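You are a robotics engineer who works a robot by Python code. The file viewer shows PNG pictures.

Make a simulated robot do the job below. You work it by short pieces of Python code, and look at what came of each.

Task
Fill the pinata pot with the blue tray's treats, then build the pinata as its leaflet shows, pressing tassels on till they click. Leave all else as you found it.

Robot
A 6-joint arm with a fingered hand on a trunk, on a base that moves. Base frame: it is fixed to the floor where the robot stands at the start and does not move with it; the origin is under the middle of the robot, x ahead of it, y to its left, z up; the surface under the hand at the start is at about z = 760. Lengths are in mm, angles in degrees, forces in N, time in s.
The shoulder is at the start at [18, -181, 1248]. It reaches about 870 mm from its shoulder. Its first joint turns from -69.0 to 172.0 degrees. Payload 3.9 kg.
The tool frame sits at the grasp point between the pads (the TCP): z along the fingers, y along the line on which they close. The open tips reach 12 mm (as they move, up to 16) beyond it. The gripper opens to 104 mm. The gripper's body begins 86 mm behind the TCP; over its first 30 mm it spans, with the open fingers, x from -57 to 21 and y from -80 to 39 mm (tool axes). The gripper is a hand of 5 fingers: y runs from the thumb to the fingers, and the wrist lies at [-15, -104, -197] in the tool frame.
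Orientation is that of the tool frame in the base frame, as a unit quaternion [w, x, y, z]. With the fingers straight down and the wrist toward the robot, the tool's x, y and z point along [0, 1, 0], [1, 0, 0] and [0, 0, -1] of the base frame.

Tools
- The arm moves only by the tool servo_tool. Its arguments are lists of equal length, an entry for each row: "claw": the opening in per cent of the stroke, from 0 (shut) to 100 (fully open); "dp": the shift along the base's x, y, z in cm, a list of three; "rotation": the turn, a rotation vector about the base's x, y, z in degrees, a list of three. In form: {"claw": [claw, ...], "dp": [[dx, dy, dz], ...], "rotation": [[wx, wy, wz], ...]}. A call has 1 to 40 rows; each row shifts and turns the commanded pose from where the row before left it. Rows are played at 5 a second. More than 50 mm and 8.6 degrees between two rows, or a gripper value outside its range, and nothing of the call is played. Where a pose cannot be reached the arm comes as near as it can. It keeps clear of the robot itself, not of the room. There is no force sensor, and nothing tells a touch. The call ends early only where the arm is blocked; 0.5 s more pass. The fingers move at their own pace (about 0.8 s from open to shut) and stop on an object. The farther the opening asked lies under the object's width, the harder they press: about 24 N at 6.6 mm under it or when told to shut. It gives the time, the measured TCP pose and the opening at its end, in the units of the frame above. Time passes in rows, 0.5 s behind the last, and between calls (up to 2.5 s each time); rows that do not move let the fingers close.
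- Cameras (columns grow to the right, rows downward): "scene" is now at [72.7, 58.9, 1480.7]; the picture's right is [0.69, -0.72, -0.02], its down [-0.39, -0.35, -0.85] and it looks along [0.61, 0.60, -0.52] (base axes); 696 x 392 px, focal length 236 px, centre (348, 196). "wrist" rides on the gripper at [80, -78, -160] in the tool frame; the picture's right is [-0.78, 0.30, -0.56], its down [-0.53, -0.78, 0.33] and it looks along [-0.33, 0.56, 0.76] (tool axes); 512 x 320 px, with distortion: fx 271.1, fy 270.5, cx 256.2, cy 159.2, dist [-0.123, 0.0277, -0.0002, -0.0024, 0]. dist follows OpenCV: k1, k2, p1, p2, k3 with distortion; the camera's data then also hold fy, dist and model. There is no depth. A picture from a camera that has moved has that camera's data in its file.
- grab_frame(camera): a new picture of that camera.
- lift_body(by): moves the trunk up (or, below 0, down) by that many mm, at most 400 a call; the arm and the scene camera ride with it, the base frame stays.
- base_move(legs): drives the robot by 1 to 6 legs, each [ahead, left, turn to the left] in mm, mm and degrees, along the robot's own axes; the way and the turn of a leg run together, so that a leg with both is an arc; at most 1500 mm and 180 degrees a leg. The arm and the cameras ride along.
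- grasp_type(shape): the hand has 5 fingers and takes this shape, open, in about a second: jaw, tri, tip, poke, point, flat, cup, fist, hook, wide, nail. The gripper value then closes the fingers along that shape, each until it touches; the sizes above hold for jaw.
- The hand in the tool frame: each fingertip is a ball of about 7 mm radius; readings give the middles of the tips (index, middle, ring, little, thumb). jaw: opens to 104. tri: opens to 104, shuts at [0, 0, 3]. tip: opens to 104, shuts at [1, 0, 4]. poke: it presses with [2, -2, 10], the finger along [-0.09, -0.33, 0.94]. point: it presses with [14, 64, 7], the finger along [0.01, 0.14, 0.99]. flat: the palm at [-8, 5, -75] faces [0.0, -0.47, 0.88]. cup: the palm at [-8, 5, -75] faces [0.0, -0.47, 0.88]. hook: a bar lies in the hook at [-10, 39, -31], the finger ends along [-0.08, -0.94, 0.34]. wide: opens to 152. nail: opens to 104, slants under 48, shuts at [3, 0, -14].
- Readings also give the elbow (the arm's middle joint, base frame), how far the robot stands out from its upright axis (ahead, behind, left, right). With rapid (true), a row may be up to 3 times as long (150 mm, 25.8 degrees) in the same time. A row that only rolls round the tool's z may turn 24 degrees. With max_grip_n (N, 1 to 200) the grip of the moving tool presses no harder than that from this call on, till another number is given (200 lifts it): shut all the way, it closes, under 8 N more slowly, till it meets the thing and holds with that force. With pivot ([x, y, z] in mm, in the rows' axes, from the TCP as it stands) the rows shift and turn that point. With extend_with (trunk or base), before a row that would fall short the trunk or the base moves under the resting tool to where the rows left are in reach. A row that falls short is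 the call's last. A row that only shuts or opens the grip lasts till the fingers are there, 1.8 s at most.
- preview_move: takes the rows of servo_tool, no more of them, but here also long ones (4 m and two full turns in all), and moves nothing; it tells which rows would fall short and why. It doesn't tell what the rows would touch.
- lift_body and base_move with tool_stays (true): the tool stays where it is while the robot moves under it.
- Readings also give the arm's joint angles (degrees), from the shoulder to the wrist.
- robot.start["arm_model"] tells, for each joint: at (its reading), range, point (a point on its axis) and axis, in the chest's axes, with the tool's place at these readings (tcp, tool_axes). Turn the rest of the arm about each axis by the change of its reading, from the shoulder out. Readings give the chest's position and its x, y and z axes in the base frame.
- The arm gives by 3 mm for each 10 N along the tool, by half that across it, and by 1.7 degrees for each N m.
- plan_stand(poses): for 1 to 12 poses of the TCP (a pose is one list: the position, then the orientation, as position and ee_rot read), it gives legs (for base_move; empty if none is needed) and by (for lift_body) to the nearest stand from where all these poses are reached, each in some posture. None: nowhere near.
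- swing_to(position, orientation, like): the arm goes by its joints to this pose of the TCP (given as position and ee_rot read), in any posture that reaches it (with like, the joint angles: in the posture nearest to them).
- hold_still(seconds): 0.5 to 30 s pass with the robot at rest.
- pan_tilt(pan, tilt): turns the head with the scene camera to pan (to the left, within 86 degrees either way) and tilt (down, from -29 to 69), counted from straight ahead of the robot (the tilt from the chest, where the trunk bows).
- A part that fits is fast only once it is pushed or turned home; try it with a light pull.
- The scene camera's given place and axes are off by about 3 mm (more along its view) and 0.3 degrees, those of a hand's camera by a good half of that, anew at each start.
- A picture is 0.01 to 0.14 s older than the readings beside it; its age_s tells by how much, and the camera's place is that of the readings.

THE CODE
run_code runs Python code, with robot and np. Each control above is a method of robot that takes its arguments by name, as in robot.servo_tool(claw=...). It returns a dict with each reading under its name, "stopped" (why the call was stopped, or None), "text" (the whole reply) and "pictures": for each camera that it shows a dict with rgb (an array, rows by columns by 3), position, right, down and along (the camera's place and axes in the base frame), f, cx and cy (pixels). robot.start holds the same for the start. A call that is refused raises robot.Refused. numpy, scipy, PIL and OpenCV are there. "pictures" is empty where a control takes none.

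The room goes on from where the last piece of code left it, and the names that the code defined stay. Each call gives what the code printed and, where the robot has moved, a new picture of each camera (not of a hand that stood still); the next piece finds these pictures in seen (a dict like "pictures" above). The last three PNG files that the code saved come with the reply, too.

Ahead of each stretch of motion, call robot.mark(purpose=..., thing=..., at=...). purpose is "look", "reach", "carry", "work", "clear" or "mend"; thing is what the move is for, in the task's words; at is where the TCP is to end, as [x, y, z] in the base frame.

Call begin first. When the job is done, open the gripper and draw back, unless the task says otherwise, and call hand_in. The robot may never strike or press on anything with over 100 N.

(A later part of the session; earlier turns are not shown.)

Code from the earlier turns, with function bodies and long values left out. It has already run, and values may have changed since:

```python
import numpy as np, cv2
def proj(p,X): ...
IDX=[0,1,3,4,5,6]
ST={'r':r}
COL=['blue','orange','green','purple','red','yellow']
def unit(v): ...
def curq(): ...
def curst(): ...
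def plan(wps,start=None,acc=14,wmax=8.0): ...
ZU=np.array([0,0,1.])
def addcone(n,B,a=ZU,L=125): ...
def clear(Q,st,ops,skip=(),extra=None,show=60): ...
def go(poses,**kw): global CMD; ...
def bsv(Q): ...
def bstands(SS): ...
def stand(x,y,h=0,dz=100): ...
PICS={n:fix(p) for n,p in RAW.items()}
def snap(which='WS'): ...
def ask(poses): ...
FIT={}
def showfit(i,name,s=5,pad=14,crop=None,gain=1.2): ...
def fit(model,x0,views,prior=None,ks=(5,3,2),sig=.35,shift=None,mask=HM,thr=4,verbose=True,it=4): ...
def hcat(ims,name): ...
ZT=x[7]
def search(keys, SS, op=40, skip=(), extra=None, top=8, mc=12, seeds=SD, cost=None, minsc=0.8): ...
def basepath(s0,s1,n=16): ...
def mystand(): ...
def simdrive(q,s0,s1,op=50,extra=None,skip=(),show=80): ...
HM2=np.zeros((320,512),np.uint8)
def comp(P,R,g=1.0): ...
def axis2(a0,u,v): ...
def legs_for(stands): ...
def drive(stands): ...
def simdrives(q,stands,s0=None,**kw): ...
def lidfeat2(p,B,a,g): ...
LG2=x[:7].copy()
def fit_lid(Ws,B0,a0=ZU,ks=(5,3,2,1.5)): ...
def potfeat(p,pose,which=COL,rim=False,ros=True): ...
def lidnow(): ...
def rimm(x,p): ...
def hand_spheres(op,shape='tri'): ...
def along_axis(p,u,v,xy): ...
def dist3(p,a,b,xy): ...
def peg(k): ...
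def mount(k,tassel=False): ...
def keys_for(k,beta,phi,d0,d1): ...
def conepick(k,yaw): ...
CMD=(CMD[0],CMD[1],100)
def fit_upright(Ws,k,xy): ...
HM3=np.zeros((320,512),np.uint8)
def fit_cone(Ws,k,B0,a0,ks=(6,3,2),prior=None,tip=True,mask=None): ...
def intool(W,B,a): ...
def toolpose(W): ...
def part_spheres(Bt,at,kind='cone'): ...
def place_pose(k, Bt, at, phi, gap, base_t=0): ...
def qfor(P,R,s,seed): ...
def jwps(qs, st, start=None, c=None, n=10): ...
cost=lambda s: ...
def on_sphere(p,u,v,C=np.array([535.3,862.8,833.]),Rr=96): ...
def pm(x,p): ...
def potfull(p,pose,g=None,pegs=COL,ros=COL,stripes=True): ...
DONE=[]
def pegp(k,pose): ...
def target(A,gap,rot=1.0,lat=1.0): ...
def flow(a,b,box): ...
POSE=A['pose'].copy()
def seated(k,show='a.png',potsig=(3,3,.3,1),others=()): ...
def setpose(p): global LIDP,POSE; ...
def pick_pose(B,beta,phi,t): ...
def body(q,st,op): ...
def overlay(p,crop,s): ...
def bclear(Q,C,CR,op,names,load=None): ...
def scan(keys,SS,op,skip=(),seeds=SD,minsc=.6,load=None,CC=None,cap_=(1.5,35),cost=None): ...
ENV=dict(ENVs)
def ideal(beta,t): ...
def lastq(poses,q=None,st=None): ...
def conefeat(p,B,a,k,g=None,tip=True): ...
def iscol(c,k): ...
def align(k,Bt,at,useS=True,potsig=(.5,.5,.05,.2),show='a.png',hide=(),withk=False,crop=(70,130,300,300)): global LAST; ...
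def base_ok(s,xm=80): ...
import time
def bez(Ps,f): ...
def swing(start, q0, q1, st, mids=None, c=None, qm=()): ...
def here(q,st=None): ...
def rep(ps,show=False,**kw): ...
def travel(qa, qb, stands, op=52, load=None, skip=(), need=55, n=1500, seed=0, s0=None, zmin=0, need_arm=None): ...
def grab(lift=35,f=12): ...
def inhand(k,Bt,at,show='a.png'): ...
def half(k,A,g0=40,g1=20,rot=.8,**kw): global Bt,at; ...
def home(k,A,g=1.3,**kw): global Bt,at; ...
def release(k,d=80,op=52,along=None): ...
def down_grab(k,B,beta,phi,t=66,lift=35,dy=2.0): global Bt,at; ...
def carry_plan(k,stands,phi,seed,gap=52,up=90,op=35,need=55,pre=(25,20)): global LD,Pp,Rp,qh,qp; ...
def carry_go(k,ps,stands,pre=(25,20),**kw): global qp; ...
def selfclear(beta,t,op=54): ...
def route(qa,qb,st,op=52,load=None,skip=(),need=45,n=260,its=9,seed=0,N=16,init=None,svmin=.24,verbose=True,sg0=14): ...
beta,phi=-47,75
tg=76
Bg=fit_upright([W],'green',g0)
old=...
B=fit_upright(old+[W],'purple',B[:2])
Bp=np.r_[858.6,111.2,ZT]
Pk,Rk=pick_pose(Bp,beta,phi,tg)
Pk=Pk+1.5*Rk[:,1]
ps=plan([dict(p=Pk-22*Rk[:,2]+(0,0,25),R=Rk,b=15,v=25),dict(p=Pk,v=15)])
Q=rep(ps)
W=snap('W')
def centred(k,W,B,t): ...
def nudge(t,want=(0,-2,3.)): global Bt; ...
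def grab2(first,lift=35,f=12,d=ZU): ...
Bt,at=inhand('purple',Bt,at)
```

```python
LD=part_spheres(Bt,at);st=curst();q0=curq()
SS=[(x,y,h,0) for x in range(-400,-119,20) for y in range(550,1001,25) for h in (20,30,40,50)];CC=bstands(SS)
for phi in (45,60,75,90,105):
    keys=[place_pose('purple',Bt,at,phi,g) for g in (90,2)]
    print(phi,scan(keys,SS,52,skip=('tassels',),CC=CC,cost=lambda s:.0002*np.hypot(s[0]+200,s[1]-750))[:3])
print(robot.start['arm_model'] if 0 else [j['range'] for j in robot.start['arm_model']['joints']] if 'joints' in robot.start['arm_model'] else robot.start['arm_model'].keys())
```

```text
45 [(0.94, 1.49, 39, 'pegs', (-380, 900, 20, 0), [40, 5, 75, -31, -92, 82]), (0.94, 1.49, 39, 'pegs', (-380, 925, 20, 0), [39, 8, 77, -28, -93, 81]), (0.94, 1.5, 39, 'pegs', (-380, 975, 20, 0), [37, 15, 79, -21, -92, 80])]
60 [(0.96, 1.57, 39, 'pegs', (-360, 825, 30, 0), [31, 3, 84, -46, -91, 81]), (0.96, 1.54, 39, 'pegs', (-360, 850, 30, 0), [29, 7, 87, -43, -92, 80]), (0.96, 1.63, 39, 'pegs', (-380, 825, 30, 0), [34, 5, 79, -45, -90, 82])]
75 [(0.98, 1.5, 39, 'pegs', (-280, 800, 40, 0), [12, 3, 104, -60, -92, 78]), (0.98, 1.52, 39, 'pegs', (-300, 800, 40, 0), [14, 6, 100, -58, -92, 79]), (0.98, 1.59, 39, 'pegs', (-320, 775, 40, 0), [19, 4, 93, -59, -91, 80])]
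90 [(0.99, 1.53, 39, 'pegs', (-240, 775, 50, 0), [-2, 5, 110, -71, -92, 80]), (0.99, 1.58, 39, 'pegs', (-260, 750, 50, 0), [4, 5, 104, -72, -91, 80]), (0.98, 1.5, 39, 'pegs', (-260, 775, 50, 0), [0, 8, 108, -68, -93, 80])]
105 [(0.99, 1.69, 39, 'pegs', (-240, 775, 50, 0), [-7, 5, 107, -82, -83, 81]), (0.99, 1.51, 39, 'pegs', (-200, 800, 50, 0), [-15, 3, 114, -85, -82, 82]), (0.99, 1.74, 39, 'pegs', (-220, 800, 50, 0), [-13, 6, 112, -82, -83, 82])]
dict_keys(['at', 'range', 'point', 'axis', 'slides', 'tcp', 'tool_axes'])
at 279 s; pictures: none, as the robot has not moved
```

```python
print(robot.start['arm_model']['range'])
S1=(-280,800,45,0);phi=82;stands=[S1]
Pp,Rp=place_pose('purple',Bt,at,phi,52);qp=qfor(Pp,Rp,S1,np.array([7,7,0,104,-68,-92,80.]));print(qp[IDX].round(),Pp,Rp.round(2))
qup=qfor(CMD[0]+(5,-35,150),CMD[1],st,q0);print(qup[IDX].round(),bsv(qup[None]),clear([qup],st,35,extra=LD,show=90))
qh=travel(qup,qp,stands,op=35,load=LD,need=60);simdrives(qh,stands,op=35,extra=LD)
qm=route(q0,qh,st,op=35,load=LD,need=55,its=10)
ps=plan(swing(CMD,q0,qh,st,qm=qm));Q=rep(ps,True,extra=LD)
```

```text
[[-66.0, 170.0], [-23.0, 147.0], [0.0, 0.0], [2.0, 144.0], [-164.0, 164.0], [-115.0, 115.0], [-172.0, 172.0]]
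[ 10.  10.  97. -60. -91.  84.] [340.55 774.16 933.91] [[ 0.66  0.56  0.5 ]
 [ 0.73 -0.62 -0.27]
 [ 0.16  0.54 -0.82]]
[  22.   70.   74.  105.  -62. -109.] [0.28] {'wall': (58, 0, 'load'), 'leaflet': (51, 0, 'hand')}
travel [ 14.  41. 107. -38. -77.  71.] cost 1002 clear 61 sv 0.51 here [ 813.   68. 1140.] there [ 455.  738. 1140.]
drive {'wall': (69, 'load'), 'leaflet': (61, 'load')} maxx 76 legs 385 tcp end [ 455.14  738.04 1139.77]
route cost 777 len 777 sv 0.35 clear [22. 53. 47. 58. 60. 60. 62. 66. 72. 70. 68. 67. 68. 71. 70. 71.]
rows 21 ikerr 0.0002 margin 37 maxdq 15 qend [ 14.  41. 107. -38. -77.  71.] clear {'table': (28, 0, 'load'), 'wall': (58, 6, 'hand'), 'leaflet': (48, 3, 'hand')}
  sv min 0.35 j2 min 41
[[ 862  112  881   25   52   61   93  -59 -120]
 [ 866  113  899   26   53   64   90  -60 -111]
 [ 870  113  925   26   54   68   85  -60  -98]
 [ 873  112  953   27   55   73   78  -60  -83]
 [ 873  111  977   27   56   78   71  -61  -69]
 [ 872  111  997   26   56   82   64  -61  -55]
 [ 870  111 1015   26   56   86   56  -62  -43]
 [ 868  111 1029   25   56   90   48  -63  -30]
 [ 864  111 1040   24   55   93   40  -63  -19]
 [ 860  111 1049   23   54   96   32  -64   -8]
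 [ 856  109 1057   21   52   99   23  -65    2]
 [ 851  107 1063   20   51  101   15  -66   12]
 [ 846  103 1070   18   49  102    7  -67   21]
 [ 841   99 1077   17   48  104   -1  -69   29]
 [ 836   93 1084   16   46  105   -8  -70   37]
 [ 831   88 1094   15   45  106  -16  -72   45]
 [ 826   82 1104   15   44  106  -22  -73   53]
 [ 820   76 1116   14   43  107  -29  -75   60]
 [ 816   71 1127   14   42  107  -34  -76   66]
 [ 813   68 1135   14   41  107  -37  -77   70]
 [ 811   67 1138   14   41  107  -38  -77   71]]
at 279 s; pictures: none, as the robot has not moved
```

```python
go(ps)
Bt,at=inhand('purple',Bt,at);LD=part_spheres(Bt,at)
m={}
for s in basepath(mystand(),S1):
    for k_,v in clear([curq()],stand(*s),35,extra=LD,show=200).items(): m[k_]=min(m.get(k_,999),v[0])
print(m);assert min(m.values())>45
drive([S1[:3]])
st=curst();q0=curq();Pp,Rp=place_pose('purple',Bt,at,phi,52);qp=qfor(Pp,Rp,st,qp);ap=peg('purple')[1]
ps=plan(swing(CMD,q0,qp,st,mids=[Pp+55*ap+(0,0,60)]));ps[-1]=(Pp,Rp,0);Q=rep(ps,True,extra=LD)
```

```text
t 283.9 at [ 810.7   66.2 1138.5] err [-0.61 -0.73  0.81] rot [-0.05  0.08  0.07] grip 25.4
n/med px [(66, 0.19)]
in tool [53.02 -2.48 56.8 ] [-0.728, -0.011, -0.686] world axis [-0.726, -0.606, 0.325] sd [0.57 0.36 0.28 0.74 0.25]
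{'table': 199, 'wall': 72, 'leaflet': 61, 't_purple': 154, 't_pink': 143, 't_yellow': 140, 't_blue': 142, 't_red': 139, 't_orange': 139, 't_green': 145, 'c_red': 158, 'pot': 134, 'pegs': 192}
base [-273.1, 793.4, 45.3] tcp [456.3, 731.6, 1139.0] t 288.7 grip 23.9
rows 9 ikerr 0.0001 margin 25 maxdq 7 qend [  9.  10.  99. -59. -90.  85.] clear {'pot': (42, 8, 'load'), 'pegs': (3, 8, 'load')}
  sv min 0.49 j2 min 10
[[ 449  733 1133   13   41  109  -38  -79   71]
 [ 432  735 1119   11   39  111  -40  -81   72]
 [ 406  739 1097    9   34  113  -44  -84   71]
 [ 377  745 1066    7   27  115  -49  -86   72]
 [ 352  752 1032    6   20  114  -55  -87   73]
 [ 335  760  994    6   14  111  -59  -88   77]
 [ 333  767  961    7   11  105  -60  -89   81]
 [ 338  772  942    8   10  101  -59  -90   84]
 [ 341  774  934    9   10   99  -59  -90   85]]
at 289 s; pictures: scene, wrist, a.png
```

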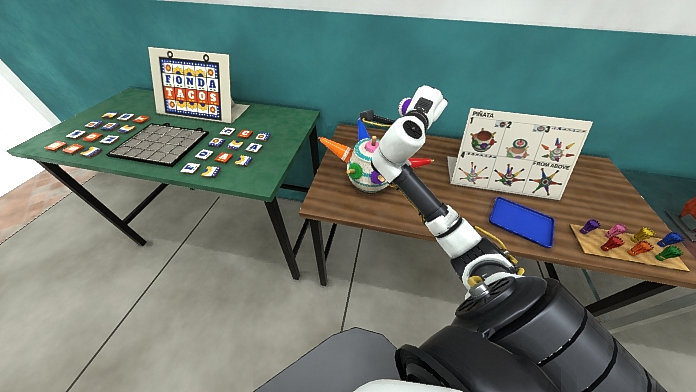

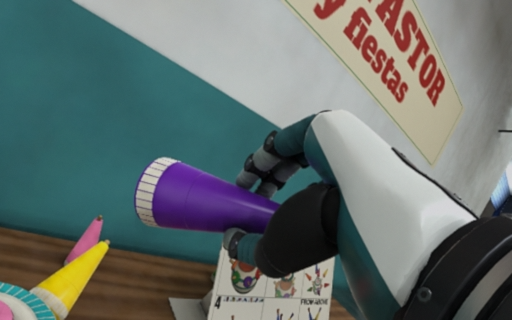

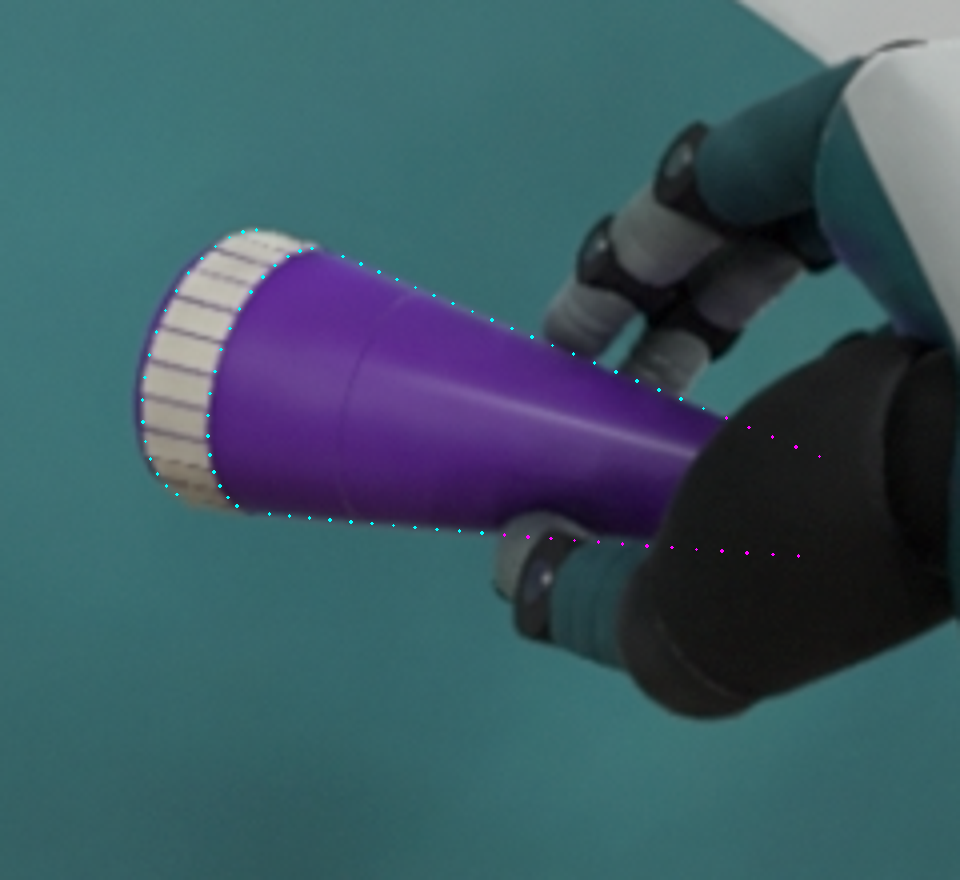

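```python
def potcones(p,pose,hide=(),tip=False):
    F=[]
    for c in DONE:
        if c in hide: continue
        Bp_,ap_=pegp(c,pose);F+=conefeat(p,Bp_+3.2*ap_,ap_,c,tip=False)[:2]
    return F
def align(k,Bt,at,useS=True,potsig=(.5,.5,.05,.2),show='a.png',hide=(),withk=False,crop=(70,130,300,300),cones=True):
    global LAST
    W,S=snap();W['O0']=W['position'];S['O0']=S['position'];W['mask']=HM3
    P,R=toolpose(W);B0=P+R@Bt;a0=R@at
    def m(x,p):
        pg=[c for c in COL if c not in DONE and (c!=k or withk) and c not in hide]
        F=potfull(p,x[5:9],pegs=pg,ros=[c for c in COL if c not in DONE and c not in hide])
        if cones: F+=potcones(p,x[5:9],hide)
        if k=='pink': F+=lidfeat2(p,pegp('pink',x[5:9])[0],ZU,LG2)[:2]
        G=conefeat(p,x[:3],axis2(a0,x[3],x[4]),k,tip='dist' in p)
        return F+G
    def pr(x):
        d=R.T@(x[:3]-B0);return np.r_[(x[5:9]-POSE)/potsig,d/[4,4,2],x[3:5]/3]
    x,sd=fit(m,np.r_[B0,0,0,POSE],[W,S] if useS else [W],shift=(.9,.1),ks=(6,3,2,1.5),prior=pr)
    B=x[:3];a=axis2(a0,x[3],x[4]);Bp,ap=pegp(k,x[5:9]);d=B-Bp;gap=d@ap;lat=d-gap*ap;tilt=np.degrees(np.cross(a,ap))
    Bt2,at2=intool(FIT['cams'][0],B,a)
    print('gap %.1f'%gap,'lat',lat,'|%.1f|'%np.linalg.norm(lat),'tilt',tilt,'sd',sd[:5],'pot',x[5:9],'in tool',Bt2,at2.round(3).tolist())
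    LAST=dict(B=B,a=a,Bp=Bp,ap=ap,gap=gap,lat=lat,Bt=Bt2,at=at2,pose=x[5:9],W=W,S=S,cmd=CMD)
    if show:
        c=proj(S,Bp+40*ap);hcat([showfit(0,None,4,crop=crop)]+([showfit(1,None,8,crop=(c[0]-45,c[1]-42,c[0]+45,c[1]+43))] if useS else []),show)
    return LAST
go(ps)
A=align('purple',Bt,at,potsig=(1,1,.2,.4),withk=True,crop=(20,110,290,300))
```

```text
t 291.4 at [340.8 773.8 931.7] err [-0.3   0.09 -2.13] rot [-0.15 -0.04  0.31] grip 25.1
n/med px [(229, 0.23), (247, 0.21)]
gap 51.9 lat [-1.37  2.41 -0.56] |2.8| tilt [ 0.06 -0.94 -0.72] sd [0.75 0.77 0.54 0.7  0.51] pot [534.85 858.81  -0.05  24.26] in tool [52.67 -3.21 57.81] [-0.728, 0.01, -0.686]
at 291 s; pictures: scene, wrist, a.png
```

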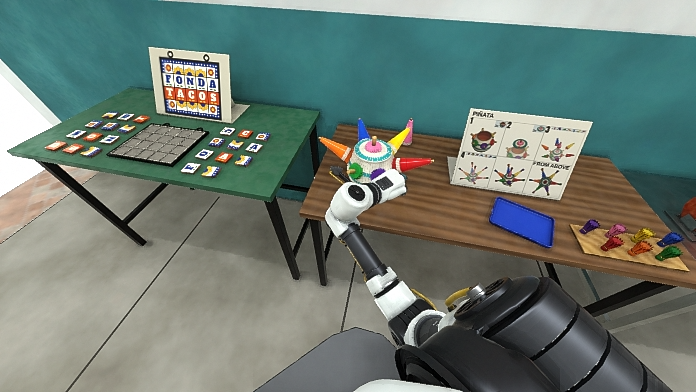

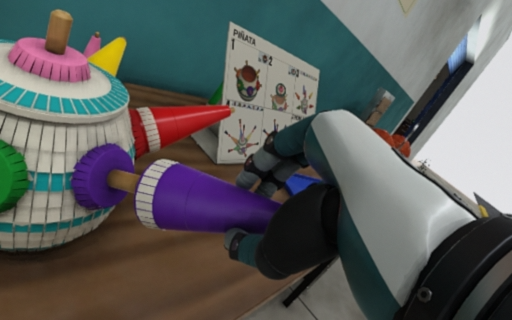

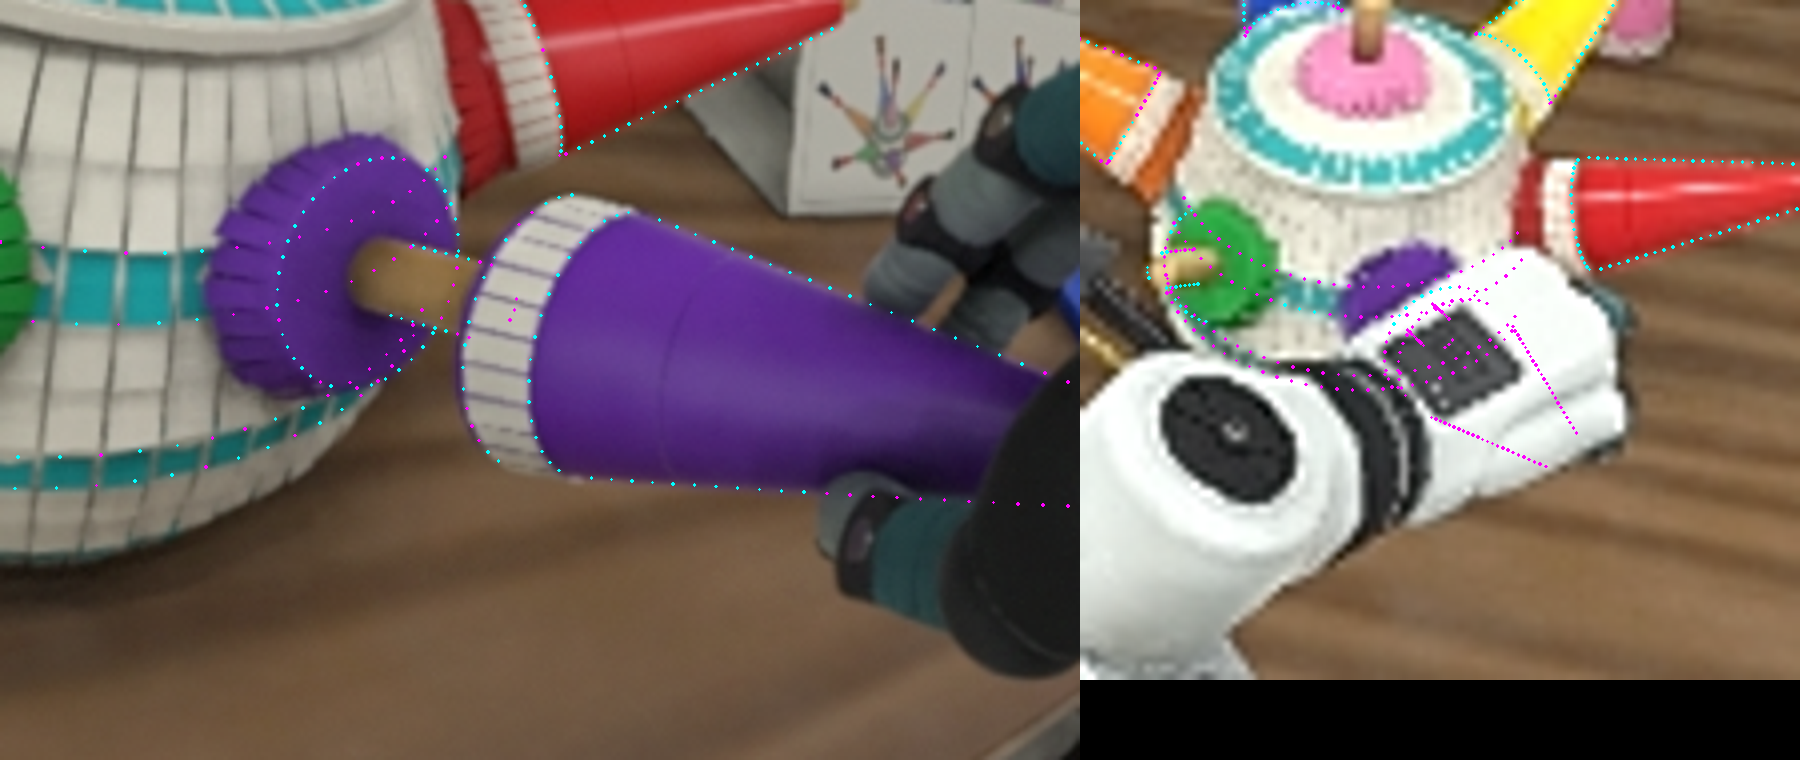

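```python
A2=align('purple',Bt,at,useS=False,potsig=(1,1,.2,.3),withk=True,crop=(20,110,290,300))
assert np.linalg.norm(A2['lat']-A['lat'])<1.5
A=half('purple',A2,useS=False,crop=(20,110,290,300))
```

```text
n/med px [(233, 0.25)]
gap 51.8 lat [-1.33  2.04 -0.81] |2.6| tilt [ 0.22 -1.03 -0.49] sd [0.79 0.8  0.55 0.69 0.5 ] pot [535.02 858.69  -0.08  24.26] in tool [52.49 -3.03 58.27] [-0.725, 0.008, -0.689]
rows 6 ikerr 0.0002 margin 26 maxdq 2 qend [ 13.  11.  90. -59. -87.  89.] clear {'pegs': (48, 5, 'hand')}
t 293.0 at [368.3 785.8 919.5] err [ 0.32  1.97 -0.85] rot [-0.21  0.03 -0.03] grip 25.1
n/med px [(223, 0.21)]
gap 19.9 lat [ 0.06 -0.01  0.12] |0.1| tilt [ 0.12 -0.17  0.09] sd [0.61 0.63 0.51 0.65 0.49] pot [535.48 859.07   0.    24.15] in tool [52.49 -3.05 58.01] [-0.724, 0.005, -0.689]
at 293 s; pictures: scene, wrist, a.png
```

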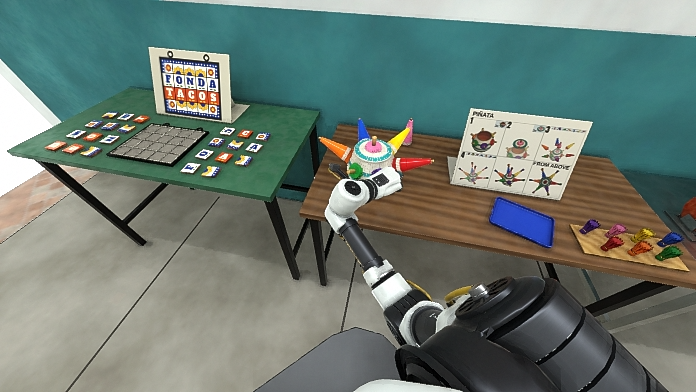

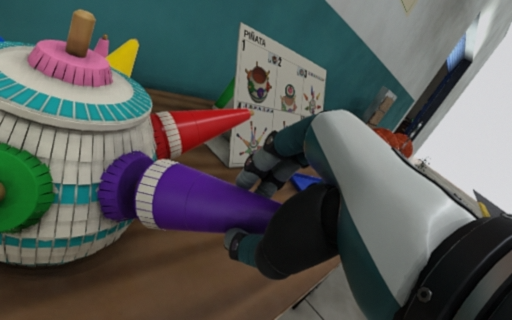

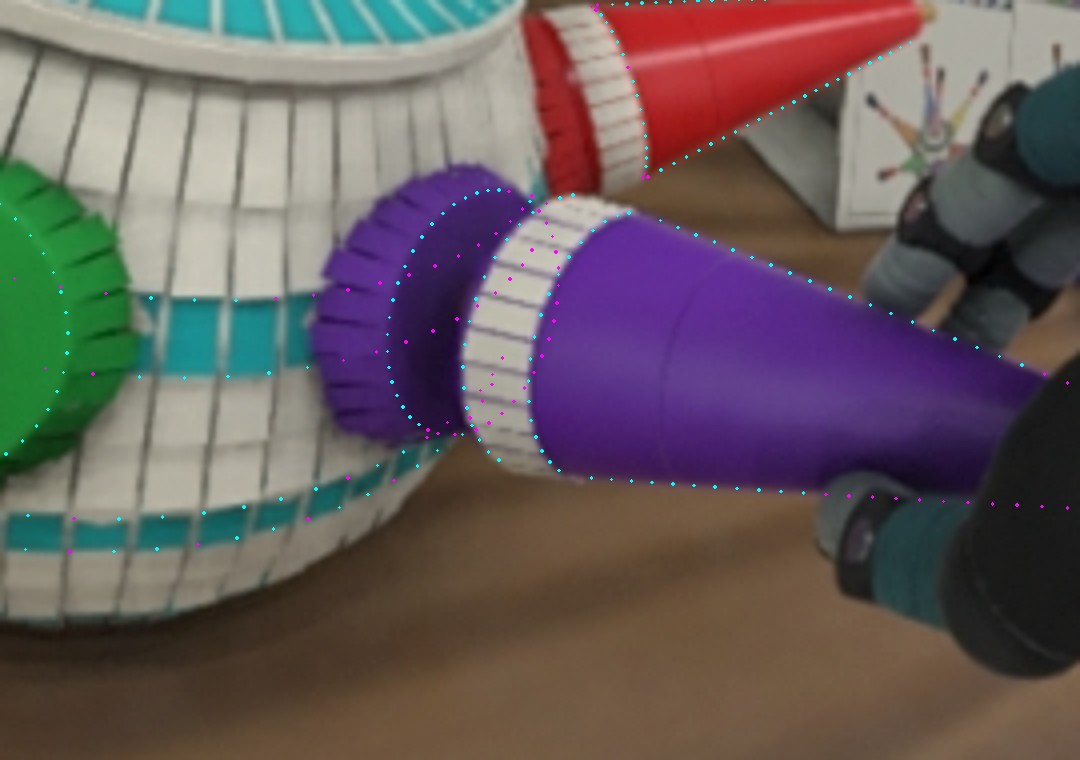

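```python
A=home('purple',A,g=1.5,useS=False,crop=(20,110,290,300))
mount('purple')
t0=time.time()
for xm in (80,105):
  SSg=[(x,y,h,dz) for x in (xm,) for y in range(50,451,25) for h in range(55,91,5) for dz in (-50,-25,0,25,50)]
  SSg=[s for s in SSg if base_ok(s,xm)];CCg=bstands(SSg)
  res=[]
  for beta,t in ((5,80),(-8,82),(-20,88),(-30,88),(-40,85),(-50,80)):
    for phi in (80,85,90,95,100,105,110):
      P,R=pick_pose(Bg,beta,phi,t)
      o=scan([(P,R)],SSg,48,skip=('c_green','tassels'),CC=CCg,cap_=(1.1,40),minsc=.3)
      if o: res.append((o[0][0],beta,t,phi,o[0]))
  res.sort(key=lambda r:-r[0])
  print(xm);[print(r) for r in res[:8]]
print(time.time()-t0)
```

```text
t 294.1 at [382.7 791.1 913.4] err [-0.5   0.48  0.93] rot [-0.26  0.1  -0.07] grip 25.2
n/med px [(202, 0.23)]
gap 2.6 lat [ 0.26 -0.73 -0.14] |0.8| tilt [-0.18  0.26 -0.13] sd [0.89 0.94 0.53 0.68 0.5 ] pot [535.11 858.23   0.    24.1 ] in tool [52.81 -2.9  57.3 ] [-0.731, 0.002, -0.682]
80
(0.72, -30, 88, 90, (0.72, 0.79, 30, 'leaflet', (80, 225, 70, 0), [8, 69, 48, 114, -61, -118]))
(0.67, -40, 85, 90, (0.67, 0.73, 27, 'leaflet', (80, 175, 75, -25), [-8, 77, 50, 141, -53, -136]))
(0.65, -40, 85, 85, (0.65, 0.82, 26, 'leaflet', (80, 175, 75, 0), [-9, 74, 53, 139, -46, -133]))
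(0.64, -30, 88, 95, (0.64, 0.71, 27, 'leaflet', (80, 225, 70, -25), [12, 70, 46, 114, -68, -121]))
(0.63, -20, 88, 95, (0.63, 0.7, 25, 'leaflet', (80, 225, 70, -50), [15, 72, 50, 106, -71, -101]))
(0.59, -40, 85, 95, (0.59, 0.65, 25, 'leaflet', (80, 175, 75, -50), [-5, 79, 48, 140, -60, -138]))
(0.54, -30, 88, 100, (0.54, 0.59, 26, 'leaflet', (80, 175, 75, -50), [13, 73, 44, 116, -72, -123]))
(0.51, -20, 88, 100, (0.51, 0.56, 22, 'leaflet', (80, 225, 70, -50), [26, 68, 42, 98, -80, -108]))
105
(0.82, -30, 88, 95, (0.82, 0.9, 34, 'leaflet', (105, 275, 65, 0), [5, 69, 53, 117, -65, -123]))
(0.79, -30, 88, 90, (0.79, 0.88, 31, 'leaflet', (105, 150, 75, 0), [-6, 74, 60, 123, -48, -110]))
(0.79, -40, 85, 90, (0.79, 0.88, 31, 'leaflet', (105, 150, 75, 0), [-10, 74, 58, 138, -46, -133]))
(0.78, -40, 85, 95, (0.78, 0.87, 31, 'leaflet', (105, 225, 70, 0), [-4, 72, 51, 134, -60, -141]))
(0.76, -30, 88, 100, (0.76, 0.83, 30, 'leaflet', (105, 200, 70, 0), [13, 66, 49, 110, -69, -123]))
(0.73, -20, 88, 100, (0.73, 0.83, 29, 'wall', (105, 275, 65, -25), [14, 69, 52, 106, -74, -108]))
(0.73, -40, 85, 85, (0.73, 0.87, 29, 'leaflet', (105, 275, 65, 0), [-13, 76, 61, 142, -47, -137]))
(0.71, -40, 85, 100, (0.71, 0.79, 28, 'leaflet', (105, 225, 70, -25), [-1, 74, 49, 134, -67, -142]))
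18.49365735054016
at 294 s; pictures: scene, wrist, a.png
```

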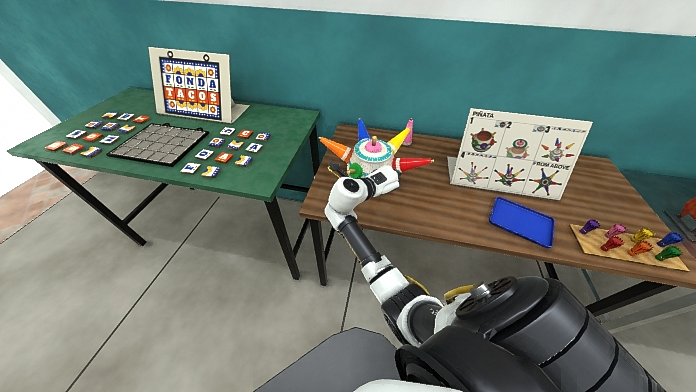

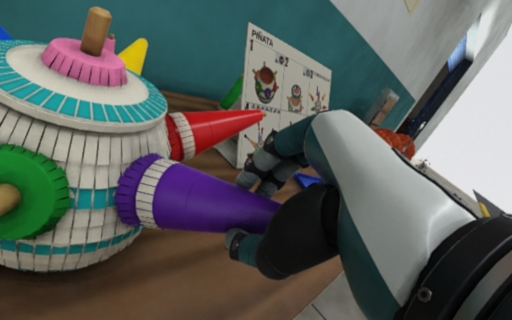

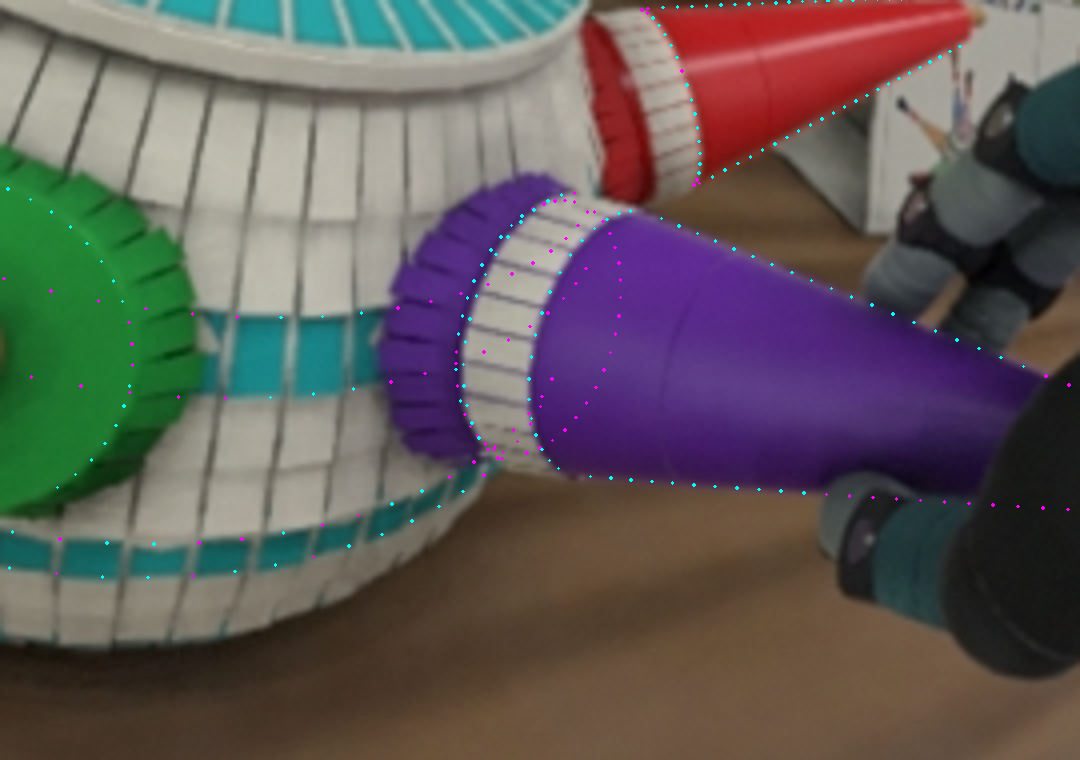

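```python
def parts(q,st,op,name='leaflet',load=None):
    S,nh=body(q,st,op);d=ENV[name](S[:,:3])-S[:,3];n0=len(hand_spheres(op))
    j=np.argmin(d[:nh-13]);k=nh-13+np.argmin(d[nh-13:nh]);l=nh+np.argmin(d[nh:])
    return 'hand %d cam %d%s arm %d%s'%(d[j],d[k],S[k,:3].round().astype(int),d[l],S[l].round().astype(int))
for beta,tg,phi,S1 in ((-30,86,92,(85,225,70,0)),(-30,86,95,(100,250,67,0)),(-42,82,92,(100,225,70,0))):
    P,R=pick_pose(Bg,beta,phi,tg);st1=stand(*S1);q=qfor(P,R,S1,np.array([8,69,0,48,114,-61,-118.]));print(beta,phi,S1,selfclear(beta,tg,48))
    for off in ((0,0,0),(0,0,40),(0,-20,80),(0,-20,120),(0,-20,160),(0,-20,200),(0,-20,240),(-40,-20,280)):
        try:
            q=qfor(P+off,R,S1,q);print('   ',off,q[IDX].round(),bsv(q[None]),parts(q,st1,48),clear([q],st1,48,skip=('leaflet',),show=50))
        except AssertionError: print('   ',off,'x')
```

```text
-30 92 (85, 225, 70, 0) 4.112874617903916
    (0, 0, 0) [   8.   68.   48.  115.  -63. -120.] [0.2] hand 64 cam 40[785 179 953] arm 30[ 757  194 1087   32] {'c_green': (3, 0, 'hand')}
    (0, 0, 40) [  -1.   76.   55.  125.  -59. -117.] [0.19] hand 66 cam 20[785 179 993] arm 70[ 758  187 1127   32] {'c_green': (17, 0, 'hand')}
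    (0, -20, 80) [ -22.   91.   55.  155.  -55. -127.] [0.07] hand 54 cam 13[ 785  159 1033] arm 92[ 857  173 1099   40] {'c_green': (29, 0, 'hand')}
    (0, -20, 120) x
    (0, -20, 160) x
    (0, -20, 200) x
    (0, -20, 240) x
    (-40, -20, 280) x
-30 95 (100, 250, 67, 0) 4.112874617903916
    (0, 0, 0) [   7.   68.   52.  115.  -65. -122.] [0.22] hand 64 cam 47[793 175 953] arm 31[ 750  184 1089   32] {'c_green': (3, 0, 'hand')}
    (0, 0, 40) [  -1.   76.   58.  125.  -62. -119.] [0.2] hand 70 cam 28[793 175 993] arm 72[ 765  186 1127   32] {'c_green': (17, 0, 'hand')}
    (0, -20, 80) [ -21.   91.   57.  154.  -58. -129.] [0.08] hand 55 cam 21[ 793  155 1033] arm 98[ 864  173 1099   40] {'c_green': (30, 0, 'hand')}
    (0, -20, 120) x
    (0, -20, 160) x
    (0, -20, 200) x
    (0, -20, 240) x
    (-40, -20, 280) x
-42 92 (100, 225, 70, 0) 3.324874706117779
    (0, 0, 0) [  -5.   72.   51.  137.  -57. -143.] [0.22] hand 51 cam 48[794 156 914] arm 25[ 764  165 1079   32] {'c_green': (2, 0, 'hand')}
    (0, 0, 40) [ -17.   82.   56.  153.  -53. -145.] [0.17] hand 62 cam 48[794 156 954] arm 59[ 849  170 1032   40] {'c_green': (16, 0, 'hand')}
    (0, -20, 80) x
    (0, -20, 120) x
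    (0, -20, 160) x
    (0, -20, 200) x
    (0, -20, 240) x
    (-40, -20, 280) x
at 294 s; pictures: none, as the robot has not moved
```

```python
for beta,tg,phi in ((-30,86,95),(-42,82,95),(-30,86,105),(0,70,100)):
    P,R=pick_pose(Bg,beta,phi,tg)
    print(beta,phi,ask([(P,R),(P+(0,0,70),R)]))
for yy in (500,700,850):
    P,R=pick_pose(np.array([900,yy,ZT]),0,100,70);print(yy,ask([(P,R)]))
```

```text
-30 95 (153, 371, 30, -200.0)
-42 95 (155, 53, 60, -200.0)
-30 105 (154, 159, 60, -200.0)
0 100 (154, 159, 60, -200.0)
500 (153, 371, 60, -200.0)
700 (152, 583, 60, -300.0)
850 (151, 796, 60, -200.0)
at 294 s; pictures: scene, wrist
```

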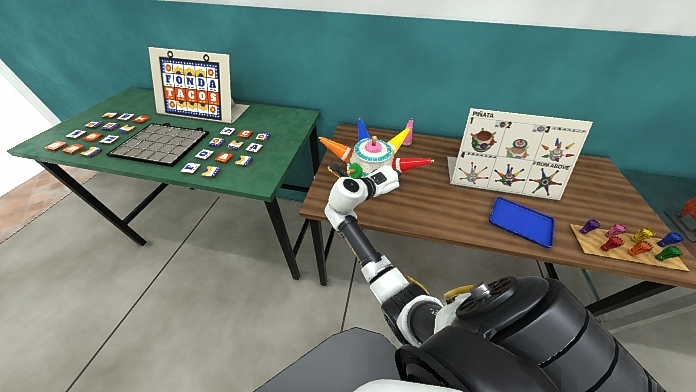

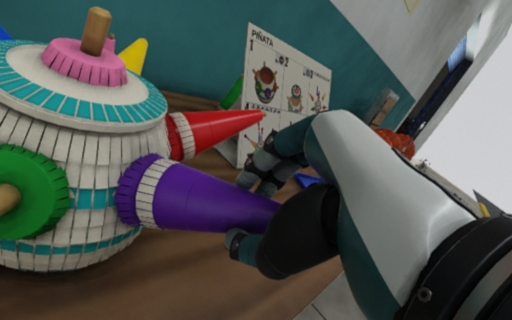

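```python
t0=time.time()
SSg=[(x,y,h,dz) for x in (130,) for y in range(150,451,25) for h in range(45,81,5) for dz in (0,25,50)];CCg=bstands(SSg)
res=[]
for beta,t in ((0,75),(-8,78),(-30,86),(-42,80),(-50,76)):
    for phi in (90,95,100,105,110):
      P,R=pick_pose(Bg,beta,phi,t)
      o=scan([(P,R),(P+(0,0,135-t),R),(P+(0,15,165-t),R),(P+(0,30,195-t),R)],SSg,48,skip=('c_green','tassels'),CC=CCg,cap_=(1.1,45),minsc=.3)
      if o: res.append((o[0][0],beta,t,phi,o[0],o[1][4:5] if len(o)>1 else ''))
res.sort(key=lambda r:-r[0]);[print(r) for r in res[:12]];print(time.time()-t0)
```

```text
(0.71, -30, 86, 100, (0.71, 0.79, 32, 'leaflet', (130, 300, 60, 50), [19, 57, 44, 101, -75, -132]), ((130, 200, 70, 50),))
(0.61, -42, 80, 100, (0.61, 0.67, 30, 'leaflet', (130, 150, 75, 50), [7, 62, 42, 123, -63, -147]), ((130, 200, 70, 50),))
(0.55, -42, 80, 105, (0.55, 0.62, 24, 'wall', (130, 150, 75, 25), [9, 64, 41, 123, -69, -148]), ((130, 200, 70, 25),))
(0.53, -42, 80, 95, (0.53, 0.61, 23, 'leaflet', (130, 350, 60, 50), [10, 61, 37, 120, -74, -155]), ((130, 200, 70, 50),))
(0.51, -30, 86, 105, (0.51, 0.62, 23, 'wall', (130, 350, 60, 25), [18, 63, 40, 106, -83, -139]), ((130, 250, 70, 50),))
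(0.43, -8, 78, 100, (0.43, 0.51, 19, 'wall', (130, 400, 60, 25), [17, 64, 39, 100, -80, -105]), ((130, 350, 65, 50),))
(0.4, -30, 86, 95, (0.4, 0.61, 18, 'leaflet', (130, 400, 55, 50), [18, 59, 39, 104, -77, -137]), ((130, 325, 60, 25),))
(0.37, -50, 76, 100, (0.37, 0.41, 16, 'leaflet', (130, 150, 75, 50), [14, 59, 30, 125, -70, -163]), ((130, 200, 70, 50),))
(0.36, -8, 78, 95, (0.36, 0.7, 16, 'leaflet', (130, 200, 70, 0), [8, 66, 60, 100, -63, -75]), ((130, 350, 55, 0),))
(0.35, 0, 75, 95, (0.35, 0.46, 15, 'leaflet', (130, 375, 60, 0), [12, 67, 49, 102, -74, -80]), ((130, 200, 75, 50),))
(0.3, -50, 76, 105, (0.3, 0.33, 14, 'leaflet', (130, 150, 75, 25), [17, 61, 28, 122, -76, -164]), ((130, 200, 70, 0),))
(0.28, -30, 86, 110, (0.28, 0.45, 12, 'wall', (130, 325, 65, 25), [16, 65, 35, 109, -85, -145]), ((130, 200, 75, 25),))
9.695686101913452
at 294 s; pictures: none, as the robot has not moved
```

```python
for beta,tg,phi,S1 in ((-32,85,99,(130,300,60,50)),(-32,85,99,(130,250,63,50)),(-32,85,99,(130,300,60,0)),(-35,84,99,(135,275,60,30))):
    P,R=pick_pose(Bg,beta,phi,tg);st1=stand(*S1);q=qfor(P,R,S1,np.array([19,57,0,44,101,-75,-132.]));print(beta,phi,S1,round(selfclear(beta,tg,48),1))
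    for off in ((0,0,0),(0,0,50),(0,15,85),(0,30,120),(0,45,160),(0,60,200),(-30,70,240)):
        try:
            q=qfor(P+off,R,S1,q);print('   ',off,q[IDX].round(),bsv(q[None]),parts(q,st1,48),clear([q],st1,48,skip=('leaflet',),show=50))
        except AssertionError: print('   ',off,'x')
```

```text
-32 99 (130, 300, 60, 50) 3.3
    (0, 0, 0) [  18.   58.   44.  103.  -74. -134.] [0.2] hand 62 cam 62[807 166 947] arm 32[ 760  196 1088   32] {'wall': (44, 0, 'hand'), 'c_green': (2, 0, 'hand')}
    (0, 0, 50) [   8.   66.   57.  113.  -70. -126.] [0.26] hand 70 cam 38[807 166 997] arm 75[ 758  180 1132   32] {'wall': (43, 0, 'arm'), 'c_green': (18, 0, 'hand')}
    (0, 15, 85) [   6.   70.   63.  115.  -68. -121.] [0.26] hand 53 cam 34[ 807  181 1032] arm 104[ 757  185 1161   32] {'wall': (42, 0, 'arm'), 'c_green': (37, 0, 'hand')}
    (0, 30, 120) [   6.   73.   68.  116.  -67. -116.] [0.25] hand 41 cam 48[ 807  196 1067] arm 128[ 699  146 1192   43] {'wall': (41, 0, 'arm')}
    (0, 45, 160) [   7.   76.   72.  116.  -68. -111.] [0.22] hand 53 cam 78[ 807  211 1107] arm 154[ 701  150 1218   43] {'wall': (40, 0, 'arm')}
    (0, 60, 200) [  12.   77.   74.  114.  -70. -105.] [0.21] hand 70 cam 113[ 807  226 1147] arm 173[ 702  158 1238   43] {'wall': (39, 0, 'arm')}
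    (-30, 70, 240) x
-32 99 (130, 250, 63, 50) 3.3
    (0, 0, 0) [  16.   57.   47.  103.  -70. -130.] [0.23] hand 62 cam 62[807 166 947] arm 31[ 759  185 1087   32] {'wall': (44, 0, 'arm'), 'c_green': (2, 0, 'hand')}
    (0, 0, 50) [   8.   65.   60.  111.  -66. -122.] [0.28] hand 70 cam 38[807 166 997] arm 73[ 759  170 1130   32] {'wall': (42, 0, 'arm'), 'c_green': (18, 0, 'hand')}
    (0, 15, 85) [   7.   69.   65.  112.  -65. -117.] [0.28] hand 53 cam 34[ 807  181 1032] arm 100[ 702  129 1163   43] {'wall': (41, 0, 'arm'), 'c_green': (37, 0, 'hand')}
    (0, 30, 120) [   7.   71.   69.  112.  -65. -112.] [0.26] hand 41 cam 48[ 807  196 1067] arm 122[ 704  133 1186   43] {'wall': (40, 0, 'arm')}
    (0, 45, 160) [  10.   74.   73.  111.  -67. -106.] [0.24] hand 53 cam 78[ 807  211 1107] arm 144[ 706  139 1210   43] {'wall': (39, 0, 'arm')}
    (0, 60, 200) [  16.   74.   75.  108.  -70. -100.] [0.24] hand 70 cam 113[ 807  226 1147] arm 162[ 708  149 1228   43] {'wall': (38, 0, 'arm')}
    (-30, 70, 240) [  1.  90.  84. 126. -57. -99.] [0.08] hand 75 cam 140[ 777  236 1187] arm 214[ 849  262 1257   40] {}
-32 99 (130, 300, 60, 0) 3.3
    (0, 0, 0) [   7.   67.   58.  114.  -69. -127.] [0.26] hand 62 cam 62[807 166 947] arm 27[ 745  171 1085   32] {'wall': (43, 0, 'arm'), 'c_green': (2, 0, 'hand')}
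    (0, 0, 50) [  -0.   76.   65.  125.  -65. -124.] [0.22] hand 70 cam 38[807 166 997] arm 77[ 760  171 1133   32] {'wall': (42, 0, 'arm'), 'c_green': (18, 0, 'hand')}
    (0, 15, 85) [  -1.   80.   69.  127.  -64. -120.] [0.19] hand 53 cam 34[ 807  181 1032] arm 108[ 760  179 1165   32] {'wall': (42, 0, 'arm'), 'c_green': (37, 0, 'hand')}
    (0, 30, 120) [  -0.   84.   72.  128.  -64. -115.] [0.15] hand 41 cam 48[ 807  196 1067] arm 130[ 876  220 1135   40] {'wall': (41, 0, 'arm')}
    (0, 45, 160) [   4.   85.   74.  126.  -66. -110.] [0.13] hand 52 cam 78[ 807  211 1107] arm 156[ 705  145 1221   43] {'wall': (40, 0, 'arm')}
    (0, 60, 200) [  14.   83.   76.  119.  -71. -102.] [0.15] hand 70 cam 113[ 807  226 1147] arm 164[ 691  146 1227   44] {'wall': (38, 0, 'arm')}
    (-30, 70, 240) x
-35 99 (135, 275, 60, 30) 2.8
    (0, 0, 0) [  13.   60.   53.  108.  -70. -132.] [0.27] hand 59 cam 70[810 161 937] arm 23[ 744  168 1081   32] {'wall': (44, 0, 'arm'), 'c_green': (1, 0, 'hand')}
    (0, 0, 50) [   6.   68.   63.  116.  -67. -126.] [0.28] hand 70 cam 45[810 161 987] arm 67[ 758  163 1124   32] {'wall': (43, 0, 'arm'), 'c_green': (18, 0, 'hand')}
    (0, 15, 85) [   5.   71.   68.  117.  -65. -121.] [0.27] hand 53 cam 36[ 810  176 1022] arm 95[ 701  123 1157   43] {'wall': (42, 0, 'arm'), 'c_green': (36, 0, 'hand')}
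    (0, 30, 120) [   6.   74.   72.  117.  -65. -116.] [0.25] hand 40 cam 45[ 810  191 1057] arm 117[ 703  128 1181   43] {'wall': (41, 0, 'arm')}
    (0, 45, 160) [   9.   76.   75.  116.  -66. -110.] [0.23] hand 49 cam 72[ 810  206 1097] arm 139[ 705  134 1204   43] {'wall': (40, 0, 'arm')}
    (0, 60, 200) [  15.   76.   77.  112.  -70. -104.] [0.23] hand 67 cam 106[ 810  221 1137] arm 155[ 693  135 1219   44] {'wall': (39, 0, 'arm')}
    (-30, 70, 240) [  -3.   96.   85.  137.  -55. -108.] [0.03] hand 74 cam 132[ 780  231 1177] arm 207[ 847  255 1250   40] {}
at 294 s; pictures: none, as the robot has not moved
```

```python
beta,tg,phi=-30,86,99;S1=(128,260,62,55);st1=stand(*S1)
Pk,Rk=pick_pose(Bg,beta,phi,tg);qk=qfor(Pk,Rk,S1,np.array([16,57,0,47,103,-70,-130.]));print(qk[IDX].round(),bsv(qk[None]),parts(qk,st1,48))
qpre=qfor(Pk+(0,5,68),Rk,S1,qk);qhi=qfor(Pk+(0,60,215),Rk,S1,qpre)
s0_=mystand();s0_=(s0_[0],s0_[1],s0_[2],55)
qh=travel(qhi,qhi,[S1],op=48,s0=s0_,need=60);simdrives(qh,[S1],s0=s0_,op=48)
qm=route(qh,qpre,st1,op=48,need=45,n=200,its=8,sg0=8)
Ph,Rh=here(qh,st1);ps2=plan(swing((Ph,Rh,46),qh,qpre,st1,qm=qm),start=(Ph,Rh,46));Q=rep(ps2,True,q=qh,st=st1)
st=curst();P0,R0,_=CMD
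s0,s1,qr=release('purple',65,along=unit(-R0[:,2]+.5*peg('purple')[1]))
qm1=route(qr,qh,st,need=70,n=150,its=6)
ps=[s0]+plan([dict(p=s1[0],b=12)]+swing(s1,qr,qh,st,qm=qm1,c=46),start=s0);Q=rep(ps,True)
```

```text
[  20.   56.   44.   99.  -72. -129.] [0.21] hand 63 cam 57[805 170 953] arm 33[ 759  195 1089   32]
travel [ 22.  71.  85. 100. -73. -87.] cost 188 clear 61 sv 0.28 here [ 453.  771. 1102.] there [ 830.  447. 1102.]
drive {'leaflet': (61, 'hand'), 'wall': (72, 'arm')} maxx 128 legs 500 tcp end [ 829.75  447.25 1101.84]
route cost 353 len 319 sv 0.27 clear [68. 69. 66. 62. 61. 61. 62. 63. 64. 63. 60. 55. 49. 43. 37. 28.]
rows 9 ikerr 0.0001 margin 43 maxdq 7 qend [  10.   65.   61.  108.  -68. -117.] clear {'wall': (41, 8, 'arm'), 'leaflet': (31, 7, 'hand'), 'c_green': (25, 8, 'hand')}
  sv min 0.27 j2 min 65
[[ 828  446 1093   21   71   86  100  -72  -87]
 [ 828  448 1074   17   71   86  102  -67  -89]
 [ 846  451 1062   15   71   84  103  -61  -96]
 [ 863  430 1030   14   70   78  104  -61 -103]
 [ 870  406  997   12   68   73  106  -63 -108]
 [ 871  380  964   11   67   68  107  -65 -112]
 [ 867  359  939   10   66   65  108  -66 -115]
 [ 865  346  923   10   66   62  108  -68 -117]
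 [ 864  341  917   10   65   61  108  -68 -117]]
route cost 745 len 743 sv 0.28 clear [ 41.  52.  70.  87. 101.  96.  91.  87.  85.  87.  90.  93.  95.  99. 104. 109.]
rows 27 ikerr 0.0002 margin 24 maxdq 11 qend [ 22.  71.  85. 100. -73. -87.] clear {'pegs': (41, 0, 'hand'), 'c_purple': (7, 0, 'hand')}
  sv min 0.28 j2 min 8
[[ 383  791  912   15   11   86  -59  -85   91]
 [ 377  791  919   15   10   88  -59  -86   90]
 [ 362  792  936   14    9   92  -60  -88   87]
 [ 343  793  964   14    8   99  -61  -91   80]
 [ 367  795  991   17   12  102  -52  -91   71]
 [ 384  798 1008   19   16  104  -43  -91   62]
 [ 397  800 1020   21   20  105  -36  -90   55]
 [ 408  803 1028   22   23  106  -29  -90   48]
 [ 416  805 1035   23   26  106  -22  -89   42]
 [ 423  807 1040   23   29  107  -15  -88   35]
 [ 428  809 1043   24   31  107   -9  -88   29]
 [ 433  810 1045   24   34  107   -2  -87   23]
 [ 436  811 1046   25   37  107    4  -86   17]
 [ 439  812 1047   25   39  107   11  -85   11]
 [ 441  812 1046   25   42  106   17  -84    4]
 [ 443  812 1045   25   44  106   24  -83   -2]
 [ 443  811 1043   25   47  105   31  -82   -9]
 [ 443  809 1041   25   50  104   38  -81  -16]
 [ 443  807 1038   25   52  103   45  -80  -23]
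 [ 442  805 1036   24   55  102   52  -78  -31]
 [ 441  802 1034   24   58  100   60  -77  -39]
 [ 440  798 1033   24   61   98   68  -76  -48]
 [ 439  792 1032   23   64   96   77  -75  -57]
 [ 440  786 1034   23   67   92   86  -74  -68]
 [ 443  778 1036   22   69   89   93  -73  -78]
 [ 446  773 1039   22   70   86   98  -73  -84]
 [ 448  770 1039   22   71   85  100  -73  -87]]
at 294 s; pictures: none, as the robot has not moved
```

```python
def seated(k,show='a.png',potsig=(3,3,.3,1),others=(),useS=True,crop=(20,110,290,320)):
    W,S=snap();W['O0']=W['position'];S['O0']=S['position'];W['mask']=HM2
    B0,a0=peg(k);B0=B0+3.2*a0
    def m(x,p):
        F=potfull(p,x[5:9],pegs=[c for c in COL if c not in DONE and c!=k],ros=[c for c in COL if c not in DONE and c!=k])+potcones(p,x[5:9],(k,))
        return F+conefeat(p,x[:3],axis2(a0,x[3],x[4]),k,tip='dist' in p)
    x,sd=fit(m,np.r_[B0,0,0,POSE],[W,S] if useS else [W],shift=(.9,.1),ks=(6,3,2,1.5),prior=lambda x:np.r_[(x[5:9]-POSE)/potsig,(x[:3]-B0)/4,x[3:5]/4])
    B=x[:3];a=axis2(a0,x[3],x[4]);Bp,ap=pegp(k,x[5:9]);d=B-Bp;gap=d@ap
    print('gap %.1f'%gap,'lat',d-gap*ap,'el %.1f az %.1f'%(np.degrees(np.arcsin(a[2])),np.degrees(np.arctan2(a[1],a[0]))),'sd',sd[:5],'pot',x[5:9])
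    c=proj(S,Bp+40*ap);hcat([showfit(0,None,4,crop=crop)]+([showfit(1,None,9,crop=(c[0]-45,c[1]-44,c[0]+45,c[1]+44))] if useS else []),show);return x[5:9],W,S
robot.mark(purpose='clear',thing='purple cone',at=[float(v) for v in s1[0]])
go(ps[:4])
pose,W,S=seated('purple',useS=False);DONE.append('purple');setpose((pose+POSE)/2)
```

```text
t 296.3 at [343.7 793.7 962.6] err [ 0.38  0.44 -1.76] rot [-0.17 -0.2  -0.19] grip 53.8
n/med px [(228, 0.2)]
gap 2.5 lat [-0.09 -0.31 -0.46] el 24.7 az -155.4 sd [0.99 0.99 0.62 0.7  0.67] pot [535.19 857.7   -0.05  24.18]
at 296 s; pictures: scene, wrist, a.png
```

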